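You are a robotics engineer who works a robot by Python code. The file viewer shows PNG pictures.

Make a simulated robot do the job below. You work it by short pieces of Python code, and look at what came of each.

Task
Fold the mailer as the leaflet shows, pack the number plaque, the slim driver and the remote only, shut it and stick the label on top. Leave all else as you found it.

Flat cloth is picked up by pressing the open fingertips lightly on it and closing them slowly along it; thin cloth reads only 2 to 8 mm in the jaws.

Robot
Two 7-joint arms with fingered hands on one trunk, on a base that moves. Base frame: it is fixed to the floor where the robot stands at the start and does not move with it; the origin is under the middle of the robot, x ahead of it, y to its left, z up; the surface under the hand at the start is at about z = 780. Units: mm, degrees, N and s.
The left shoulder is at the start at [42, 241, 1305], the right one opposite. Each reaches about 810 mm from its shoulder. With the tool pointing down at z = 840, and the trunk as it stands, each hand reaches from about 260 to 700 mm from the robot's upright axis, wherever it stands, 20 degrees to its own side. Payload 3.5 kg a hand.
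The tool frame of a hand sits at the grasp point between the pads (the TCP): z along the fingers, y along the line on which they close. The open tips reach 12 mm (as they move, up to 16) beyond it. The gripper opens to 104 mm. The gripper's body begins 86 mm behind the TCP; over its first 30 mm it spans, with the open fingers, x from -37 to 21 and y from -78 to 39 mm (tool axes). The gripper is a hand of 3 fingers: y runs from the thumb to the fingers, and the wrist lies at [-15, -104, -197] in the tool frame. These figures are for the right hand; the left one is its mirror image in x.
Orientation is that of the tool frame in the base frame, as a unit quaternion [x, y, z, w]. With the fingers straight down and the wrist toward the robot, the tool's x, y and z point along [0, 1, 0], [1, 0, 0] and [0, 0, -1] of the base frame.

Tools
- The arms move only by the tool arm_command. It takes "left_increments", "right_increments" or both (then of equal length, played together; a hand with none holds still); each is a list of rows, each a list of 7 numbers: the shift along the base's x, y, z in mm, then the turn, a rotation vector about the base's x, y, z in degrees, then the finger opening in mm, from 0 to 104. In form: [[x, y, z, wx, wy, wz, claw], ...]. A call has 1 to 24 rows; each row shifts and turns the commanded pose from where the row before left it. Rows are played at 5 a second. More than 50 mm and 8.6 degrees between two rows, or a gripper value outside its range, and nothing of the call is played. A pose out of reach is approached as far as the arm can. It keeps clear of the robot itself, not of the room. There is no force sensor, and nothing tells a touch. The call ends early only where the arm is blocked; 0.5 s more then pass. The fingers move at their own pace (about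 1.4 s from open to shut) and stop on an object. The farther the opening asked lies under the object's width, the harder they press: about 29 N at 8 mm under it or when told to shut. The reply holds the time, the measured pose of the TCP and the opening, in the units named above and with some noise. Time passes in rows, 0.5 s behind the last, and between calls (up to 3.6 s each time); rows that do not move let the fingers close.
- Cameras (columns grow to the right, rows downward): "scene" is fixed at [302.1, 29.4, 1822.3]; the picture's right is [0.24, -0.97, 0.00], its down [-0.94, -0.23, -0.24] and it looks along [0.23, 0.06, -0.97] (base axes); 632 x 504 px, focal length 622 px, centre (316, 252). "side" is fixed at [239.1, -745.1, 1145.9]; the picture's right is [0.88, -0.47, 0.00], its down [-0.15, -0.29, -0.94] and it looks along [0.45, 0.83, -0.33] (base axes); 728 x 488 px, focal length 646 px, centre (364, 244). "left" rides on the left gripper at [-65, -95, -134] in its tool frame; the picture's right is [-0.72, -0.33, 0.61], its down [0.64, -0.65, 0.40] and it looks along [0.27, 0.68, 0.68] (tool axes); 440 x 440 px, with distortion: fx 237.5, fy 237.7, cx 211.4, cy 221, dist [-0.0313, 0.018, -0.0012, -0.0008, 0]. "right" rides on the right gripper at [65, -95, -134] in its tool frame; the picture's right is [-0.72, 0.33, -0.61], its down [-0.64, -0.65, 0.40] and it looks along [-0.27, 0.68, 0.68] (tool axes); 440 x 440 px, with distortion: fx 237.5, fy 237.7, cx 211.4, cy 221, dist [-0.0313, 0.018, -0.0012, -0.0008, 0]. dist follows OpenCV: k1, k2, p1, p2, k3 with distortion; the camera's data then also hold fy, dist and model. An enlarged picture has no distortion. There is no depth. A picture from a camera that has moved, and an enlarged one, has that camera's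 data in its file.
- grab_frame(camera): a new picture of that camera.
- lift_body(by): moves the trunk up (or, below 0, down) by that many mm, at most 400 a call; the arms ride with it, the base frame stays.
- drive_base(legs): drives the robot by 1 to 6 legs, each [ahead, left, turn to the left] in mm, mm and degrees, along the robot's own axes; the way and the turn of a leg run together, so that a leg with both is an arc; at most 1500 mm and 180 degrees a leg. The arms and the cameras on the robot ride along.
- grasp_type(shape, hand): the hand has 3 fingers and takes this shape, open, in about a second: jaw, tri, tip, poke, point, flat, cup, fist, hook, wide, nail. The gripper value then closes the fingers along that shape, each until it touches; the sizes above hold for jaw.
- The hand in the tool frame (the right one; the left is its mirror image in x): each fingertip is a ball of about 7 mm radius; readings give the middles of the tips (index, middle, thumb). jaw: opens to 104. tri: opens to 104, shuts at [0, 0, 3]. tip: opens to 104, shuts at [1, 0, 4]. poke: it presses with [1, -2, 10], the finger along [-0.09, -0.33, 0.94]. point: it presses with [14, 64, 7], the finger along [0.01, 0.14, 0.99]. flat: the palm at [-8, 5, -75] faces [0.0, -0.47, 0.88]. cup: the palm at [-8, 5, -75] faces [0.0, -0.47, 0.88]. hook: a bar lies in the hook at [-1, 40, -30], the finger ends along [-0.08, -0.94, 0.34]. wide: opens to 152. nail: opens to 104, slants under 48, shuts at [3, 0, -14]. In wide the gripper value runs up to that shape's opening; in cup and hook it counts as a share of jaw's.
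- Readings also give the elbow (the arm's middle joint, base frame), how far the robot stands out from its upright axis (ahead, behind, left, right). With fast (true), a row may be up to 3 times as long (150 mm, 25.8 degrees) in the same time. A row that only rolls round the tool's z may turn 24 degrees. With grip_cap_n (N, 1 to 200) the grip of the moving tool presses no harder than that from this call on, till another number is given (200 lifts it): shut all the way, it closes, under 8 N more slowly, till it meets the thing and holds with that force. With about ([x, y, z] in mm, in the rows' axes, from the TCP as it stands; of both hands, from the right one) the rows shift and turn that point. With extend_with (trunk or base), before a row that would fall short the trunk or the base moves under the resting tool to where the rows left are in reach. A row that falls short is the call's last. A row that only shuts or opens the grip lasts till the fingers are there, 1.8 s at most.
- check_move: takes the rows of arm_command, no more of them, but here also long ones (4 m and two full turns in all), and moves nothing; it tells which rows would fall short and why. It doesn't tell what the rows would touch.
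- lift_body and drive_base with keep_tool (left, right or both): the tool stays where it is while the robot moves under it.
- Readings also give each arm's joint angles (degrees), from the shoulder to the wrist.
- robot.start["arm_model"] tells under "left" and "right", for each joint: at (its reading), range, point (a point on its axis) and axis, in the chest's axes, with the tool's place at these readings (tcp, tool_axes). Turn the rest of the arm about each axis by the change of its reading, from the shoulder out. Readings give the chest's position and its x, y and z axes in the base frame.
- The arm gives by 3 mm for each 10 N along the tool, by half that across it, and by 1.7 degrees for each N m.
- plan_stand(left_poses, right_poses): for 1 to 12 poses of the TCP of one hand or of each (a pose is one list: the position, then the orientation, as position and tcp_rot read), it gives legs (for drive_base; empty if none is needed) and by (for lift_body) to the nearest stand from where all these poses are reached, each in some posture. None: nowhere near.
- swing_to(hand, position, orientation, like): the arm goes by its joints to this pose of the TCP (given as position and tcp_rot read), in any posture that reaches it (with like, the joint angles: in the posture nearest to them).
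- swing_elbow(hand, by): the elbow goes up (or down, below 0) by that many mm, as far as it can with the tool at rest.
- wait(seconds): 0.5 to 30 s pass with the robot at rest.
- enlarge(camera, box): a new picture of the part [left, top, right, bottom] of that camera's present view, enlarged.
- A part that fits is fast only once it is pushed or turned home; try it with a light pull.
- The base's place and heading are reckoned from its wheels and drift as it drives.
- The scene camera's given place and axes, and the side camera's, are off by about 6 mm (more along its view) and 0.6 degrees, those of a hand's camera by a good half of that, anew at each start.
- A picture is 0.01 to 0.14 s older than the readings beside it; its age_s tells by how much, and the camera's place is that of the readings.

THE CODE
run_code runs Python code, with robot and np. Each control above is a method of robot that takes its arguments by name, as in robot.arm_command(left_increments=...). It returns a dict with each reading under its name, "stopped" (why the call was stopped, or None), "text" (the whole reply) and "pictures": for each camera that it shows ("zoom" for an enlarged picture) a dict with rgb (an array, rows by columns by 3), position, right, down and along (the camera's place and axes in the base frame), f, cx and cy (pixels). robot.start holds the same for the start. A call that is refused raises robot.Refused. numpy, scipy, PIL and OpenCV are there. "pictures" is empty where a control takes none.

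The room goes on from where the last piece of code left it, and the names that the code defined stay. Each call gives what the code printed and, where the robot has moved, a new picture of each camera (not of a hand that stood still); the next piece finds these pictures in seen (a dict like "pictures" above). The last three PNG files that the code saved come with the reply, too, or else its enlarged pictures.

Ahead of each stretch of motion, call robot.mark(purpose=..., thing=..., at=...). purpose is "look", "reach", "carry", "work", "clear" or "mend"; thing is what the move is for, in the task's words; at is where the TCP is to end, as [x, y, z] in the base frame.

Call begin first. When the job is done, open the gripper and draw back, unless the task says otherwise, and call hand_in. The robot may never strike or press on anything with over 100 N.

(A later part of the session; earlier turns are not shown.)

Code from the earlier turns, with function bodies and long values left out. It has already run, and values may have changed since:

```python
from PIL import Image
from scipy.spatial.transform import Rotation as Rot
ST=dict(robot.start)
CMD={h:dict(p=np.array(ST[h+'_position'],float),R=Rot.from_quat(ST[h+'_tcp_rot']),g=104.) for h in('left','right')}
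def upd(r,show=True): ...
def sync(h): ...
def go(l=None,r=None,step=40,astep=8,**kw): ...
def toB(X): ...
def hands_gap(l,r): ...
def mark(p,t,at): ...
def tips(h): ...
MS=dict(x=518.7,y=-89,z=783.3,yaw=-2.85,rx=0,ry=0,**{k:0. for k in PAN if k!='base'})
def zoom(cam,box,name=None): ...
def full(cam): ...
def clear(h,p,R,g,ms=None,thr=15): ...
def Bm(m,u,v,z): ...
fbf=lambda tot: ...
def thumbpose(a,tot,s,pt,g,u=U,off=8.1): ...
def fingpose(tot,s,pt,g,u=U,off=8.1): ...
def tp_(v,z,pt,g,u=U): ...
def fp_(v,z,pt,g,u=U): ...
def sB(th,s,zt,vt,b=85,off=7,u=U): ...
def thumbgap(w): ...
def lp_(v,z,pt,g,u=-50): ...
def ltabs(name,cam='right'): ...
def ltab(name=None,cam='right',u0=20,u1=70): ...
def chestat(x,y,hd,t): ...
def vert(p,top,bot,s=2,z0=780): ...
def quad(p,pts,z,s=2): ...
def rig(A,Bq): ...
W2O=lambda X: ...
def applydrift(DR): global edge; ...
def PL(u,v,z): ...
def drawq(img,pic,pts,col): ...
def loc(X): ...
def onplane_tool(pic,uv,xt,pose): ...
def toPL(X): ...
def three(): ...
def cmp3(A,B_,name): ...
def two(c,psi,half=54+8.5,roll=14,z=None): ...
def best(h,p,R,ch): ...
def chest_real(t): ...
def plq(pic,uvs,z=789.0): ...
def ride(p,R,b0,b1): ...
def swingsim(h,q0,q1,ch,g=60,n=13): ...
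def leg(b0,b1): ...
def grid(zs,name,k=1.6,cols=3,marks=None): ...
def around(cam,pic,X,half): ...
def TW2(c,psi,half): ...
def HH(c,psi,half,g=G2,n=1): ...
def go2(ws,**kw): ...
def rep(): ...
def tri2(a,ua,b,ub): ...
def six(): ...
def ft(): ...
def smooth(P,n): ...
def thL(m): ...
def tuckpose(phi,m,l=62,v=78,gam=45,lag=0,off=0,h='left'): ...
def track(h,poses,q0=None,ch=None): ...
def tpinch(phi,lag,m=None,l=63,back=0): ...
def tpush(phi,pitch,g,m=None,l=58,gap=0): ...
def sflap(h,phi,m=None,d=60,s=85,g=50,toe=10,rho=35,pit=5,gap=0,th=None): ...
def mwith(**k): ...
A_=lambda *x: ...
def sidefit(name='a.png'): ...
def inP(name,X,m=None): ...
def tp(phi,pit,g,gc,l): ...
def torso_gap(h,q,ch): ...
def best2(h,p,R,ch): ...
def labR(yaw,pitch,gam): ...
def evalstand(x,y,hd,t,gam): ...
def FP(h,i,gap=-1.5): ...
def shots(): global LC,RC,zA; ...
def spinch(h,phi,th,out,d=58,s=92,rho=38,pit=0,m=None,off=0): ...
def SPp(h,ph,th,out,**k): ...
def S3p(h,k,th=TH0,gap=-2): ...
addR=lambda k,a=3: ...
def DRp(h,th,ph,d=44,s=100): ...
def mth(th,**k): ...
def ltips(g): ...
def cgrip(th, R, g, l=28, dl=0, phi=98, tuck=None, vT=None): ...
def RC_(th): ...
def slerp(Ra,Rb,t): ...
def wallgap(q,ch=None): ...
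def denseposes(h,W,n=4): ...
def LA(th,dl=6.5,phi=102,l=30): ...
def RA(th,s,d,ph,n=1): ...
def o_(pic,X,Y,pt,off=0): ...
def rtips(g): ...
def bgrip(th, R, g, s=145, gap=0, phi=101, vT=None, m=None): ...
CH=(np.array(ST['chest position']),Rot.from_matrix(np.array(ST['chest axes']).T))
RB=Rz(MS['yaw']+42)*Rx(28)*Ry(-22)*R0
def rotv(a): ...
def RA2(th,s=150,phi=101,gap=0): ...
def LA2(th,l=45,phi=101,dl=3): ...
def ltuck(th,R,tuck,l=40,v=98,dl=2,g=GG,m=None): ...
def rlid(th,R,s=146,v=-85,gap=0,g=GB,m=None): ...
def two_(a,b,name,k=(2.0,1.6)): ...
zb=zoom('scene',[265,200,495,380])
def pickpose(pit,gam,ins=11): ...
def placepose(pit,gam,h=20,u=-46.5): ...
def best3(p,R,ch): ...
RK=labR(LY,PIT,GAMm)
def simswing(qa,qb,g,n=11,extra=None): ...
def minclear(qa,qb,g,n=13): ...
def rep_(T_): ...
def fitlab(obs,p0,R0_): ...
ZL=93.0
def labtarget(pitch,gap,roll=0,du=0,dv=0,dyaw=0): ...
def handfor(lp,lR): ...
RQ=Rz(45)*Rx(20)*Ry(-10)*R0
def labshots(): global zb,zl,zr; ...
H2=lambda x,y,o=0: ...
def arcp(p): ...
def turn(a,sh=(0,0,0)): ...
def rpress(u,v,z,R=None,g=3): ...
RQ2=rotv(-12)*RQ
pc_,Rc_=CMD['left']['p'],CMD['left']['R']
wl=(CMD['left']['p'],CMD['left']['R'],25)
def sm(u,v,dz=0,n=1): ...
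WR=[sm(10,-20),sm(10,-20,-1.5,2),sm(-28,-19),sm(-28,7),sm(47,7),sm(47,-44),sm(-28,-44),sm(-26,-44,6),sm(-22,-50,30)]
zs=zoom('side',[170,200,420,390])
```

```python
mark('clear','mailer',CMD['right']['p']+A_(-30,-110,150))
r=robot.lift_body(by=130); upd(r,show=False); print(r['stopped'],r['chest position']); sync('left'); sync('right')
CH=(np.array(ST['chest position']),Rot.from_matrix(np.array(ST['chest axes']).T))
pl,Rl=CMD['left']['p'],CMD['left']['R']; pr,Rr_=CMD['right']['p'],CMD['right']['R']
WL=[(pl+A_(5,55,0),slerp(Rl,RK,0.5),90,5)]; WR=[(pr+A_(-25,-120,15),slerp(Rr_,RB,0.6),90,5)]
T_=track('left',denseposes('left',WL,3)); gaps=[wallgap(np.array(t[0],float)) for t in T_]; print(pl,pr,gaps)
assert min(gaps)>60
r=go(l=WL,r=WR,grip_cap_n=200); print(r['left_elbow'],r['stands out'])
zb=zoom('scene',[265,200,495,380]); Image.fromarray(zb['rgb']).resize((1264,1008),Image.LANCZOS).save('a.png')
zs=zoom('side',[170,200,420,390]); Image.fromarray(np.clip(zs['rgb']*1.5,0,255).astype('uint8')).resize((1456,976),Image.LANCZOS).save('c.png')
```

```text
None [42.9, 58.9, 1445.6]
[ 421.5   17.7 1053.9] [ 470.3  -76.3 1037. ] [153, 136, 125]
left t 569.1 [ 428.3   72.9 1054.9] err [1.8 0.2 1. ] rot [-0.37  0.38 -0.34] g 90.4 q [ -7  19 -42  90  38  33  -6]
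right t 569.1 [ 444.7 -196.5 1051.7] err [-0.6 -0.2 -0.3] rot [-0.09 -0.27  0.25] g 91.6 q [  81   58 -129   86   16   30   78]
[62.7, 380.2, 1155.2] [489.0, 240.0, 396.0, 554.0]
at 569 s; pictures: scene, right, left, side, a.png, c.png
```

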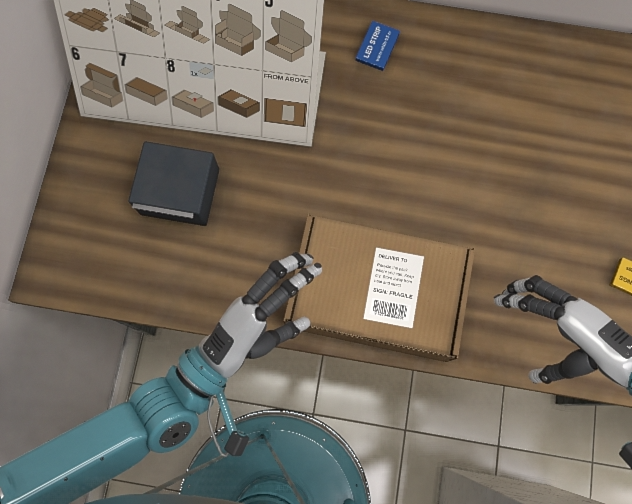

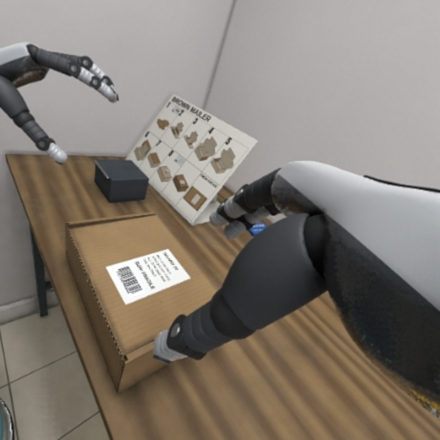

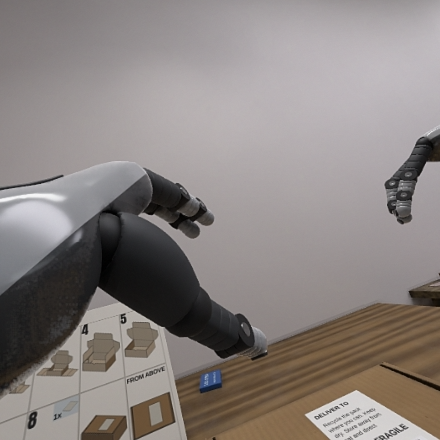

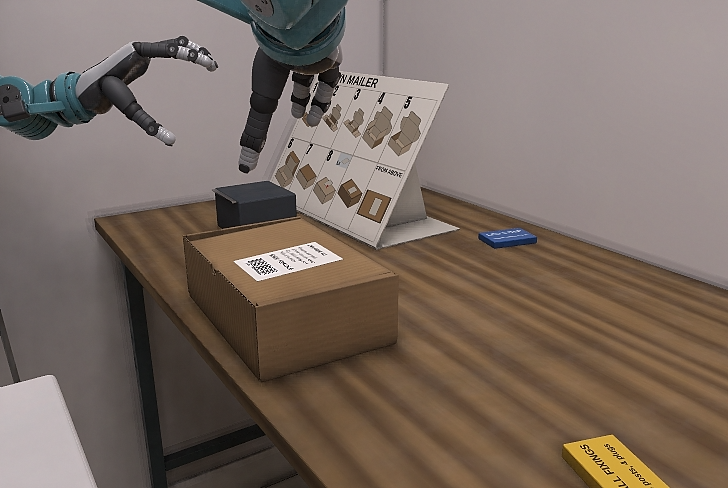

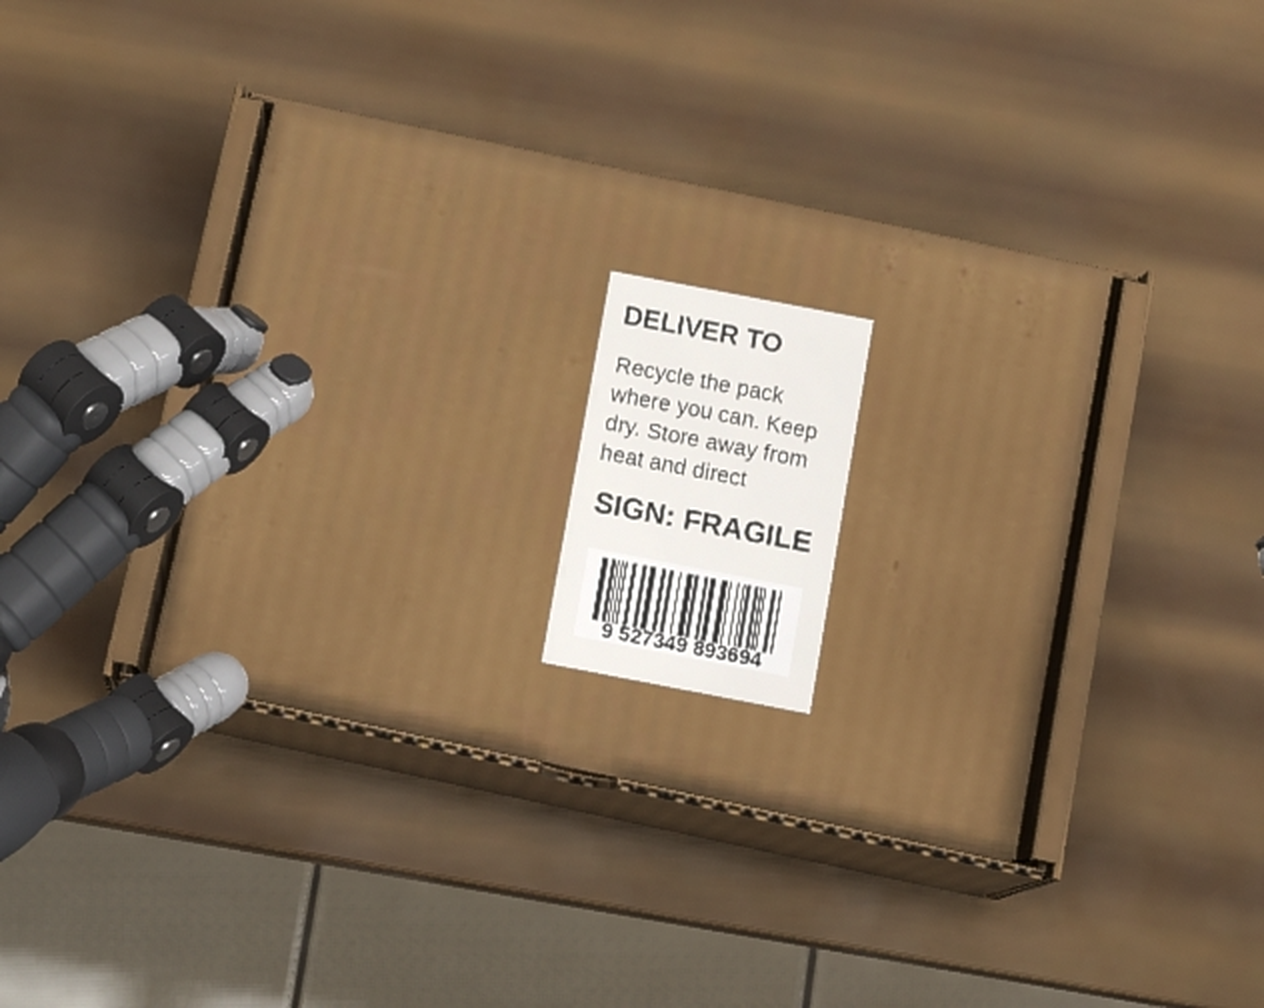

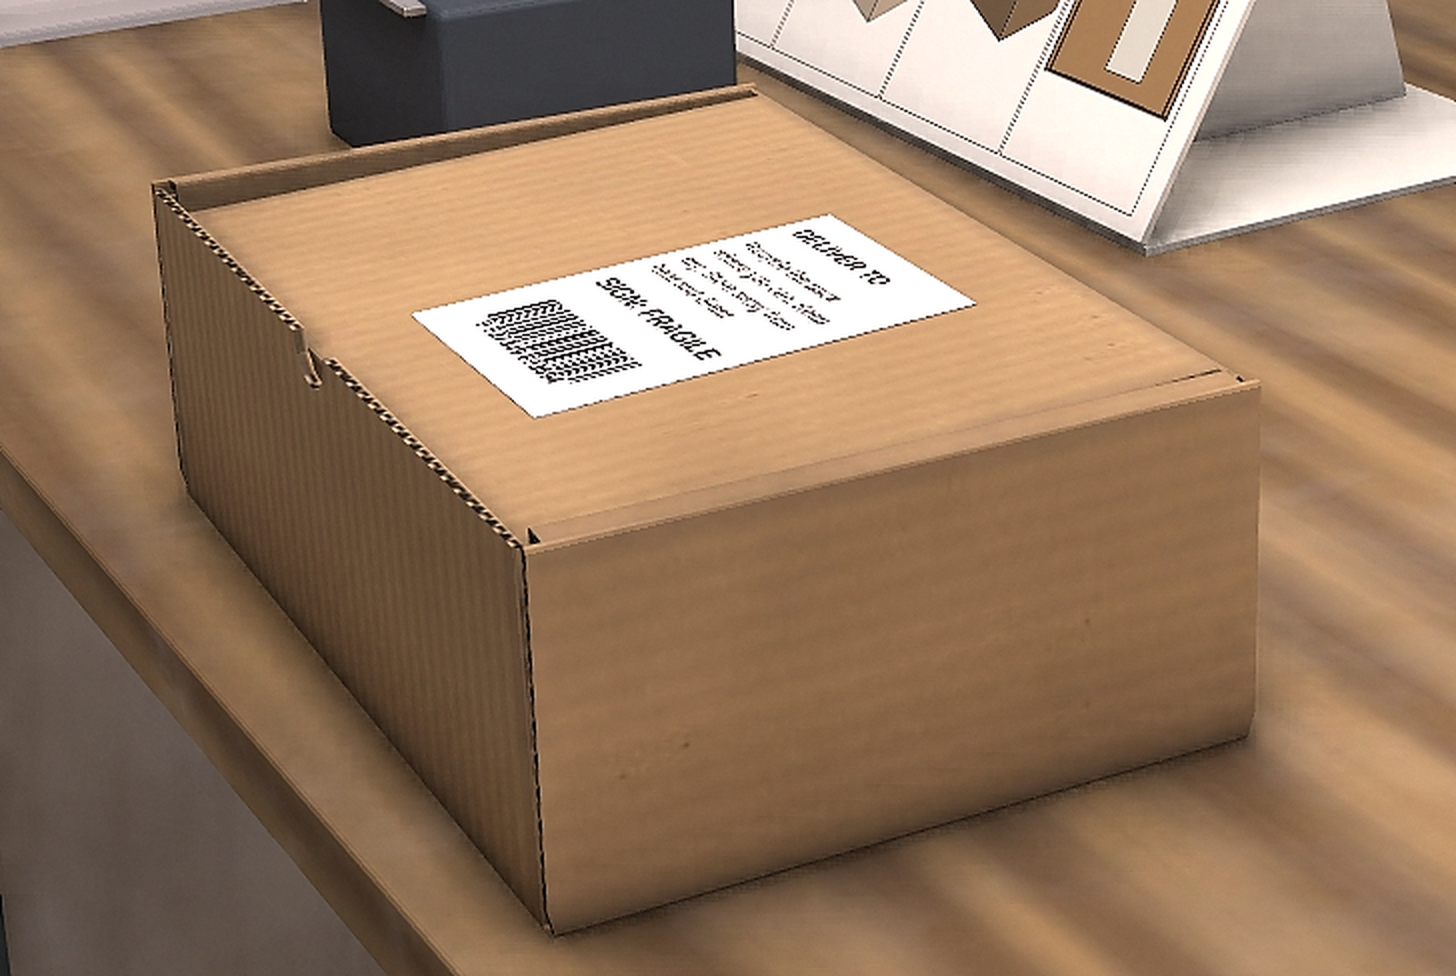

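```python
cs={'fl':((610,271),(830,213)),'fr':((874,320),(976,304)),'nr':((810,713),(536,417)),'nl':((542,662),(412,314))}
Q={k:toB(tri2(zb,H2(*a),zs,H2(*b))[0]) for k,(a,b) in cs.items()}; print({k:np.round(v,1) for k,v in Q.items()},np.mean(list(Q.values()),0))
print('rim',np.round(toB(tri2(zb,H2(1058,880),zs,H2(526,549))[0]),1),np.round(toB(tri2(zb,H2(1152,272),zs,H2(1259,381))[0]),1))
d=(Q['fl']+Q['fr']-Q['nl']-Q['nr'])/2; print('yaw',np.degrees(np.arctan2(d[1],d[0])),'slope',np.degrees(np.arctan2(d[2],d[0])))
S=full('scene'); S0=robot.start['pictures']['scene']; D=full('side'); D0=robot.start['pictures']['side']
I=Image.new('RGB',(1456,992)); I.paste(Image.fromarray(S0['rgb']),(0,0)); I.paste(Image.fromarray(S['rgb']),(728,0)); I.paste(Image.fromarray(D0['rgb']),(0,504)); I.paste(Image.fromarray(D['rgb']),(728,504)); I.save('a.png')
```

```text
{'fl': array([55.8, 17.8, 91. ]), 'fr': array([ 57.1, -58.8,  90.5]), 'nr': array([-56.5, -60.9,  86. ]), 'nl': array([-58.1,  15.2,  86. ])} [ -0.4  -21.69  88.38]
rim [ -88.  -135.1   90.6] [  88.  -134.6   90.6]
yaw 1.201658673920743 slope 2.405461363784635
at 569 s; pictures: a.png
```

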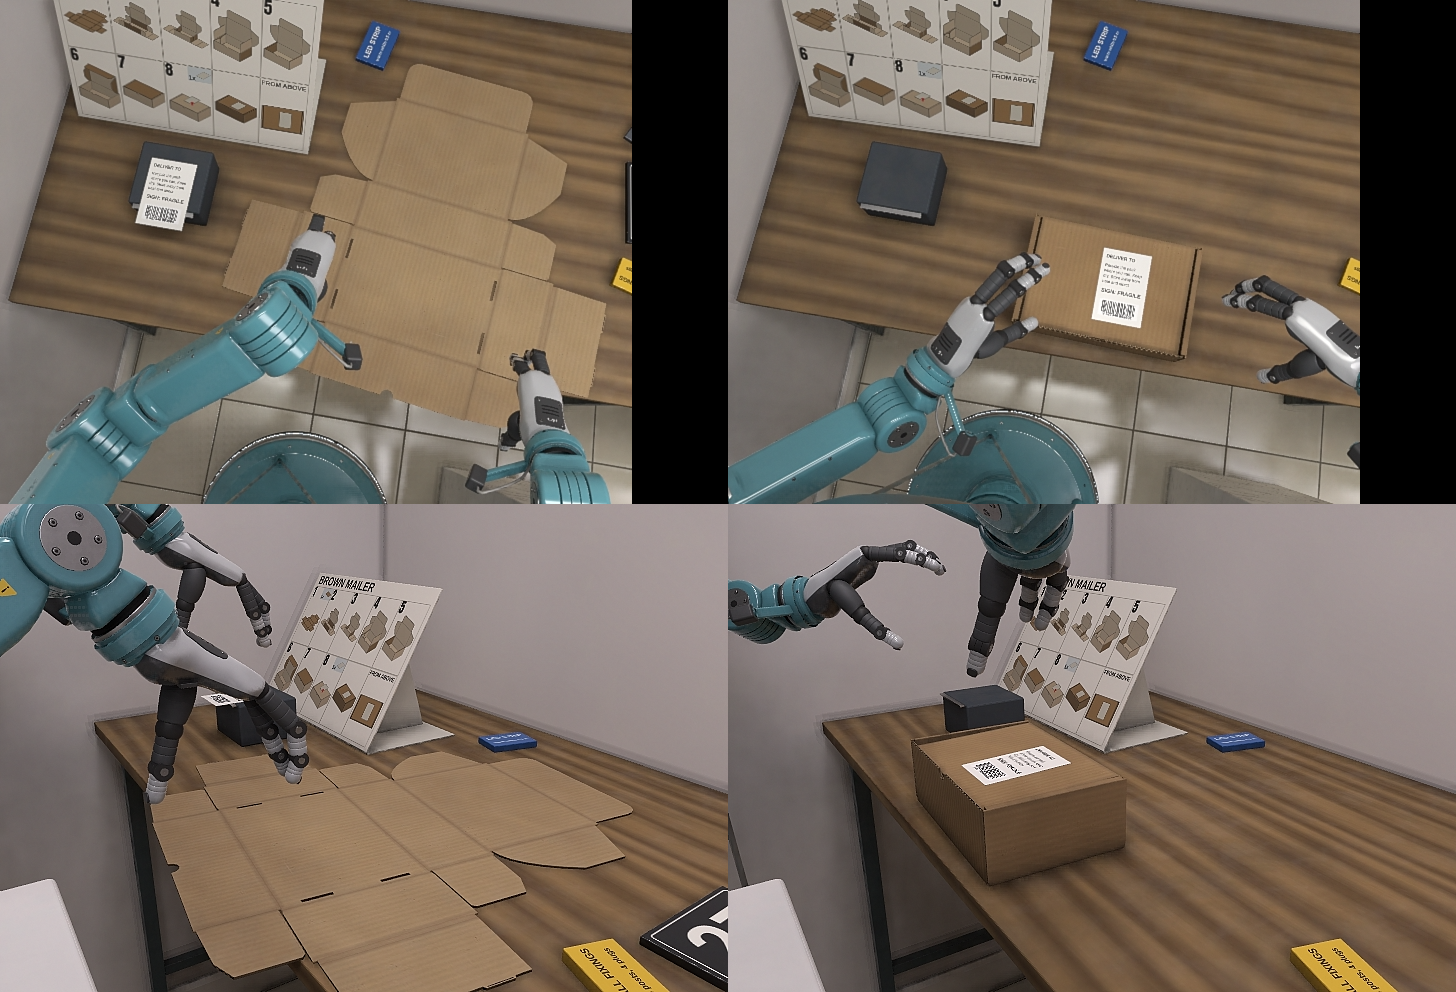

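Request:
hand_in()

```text
Handed in.
```

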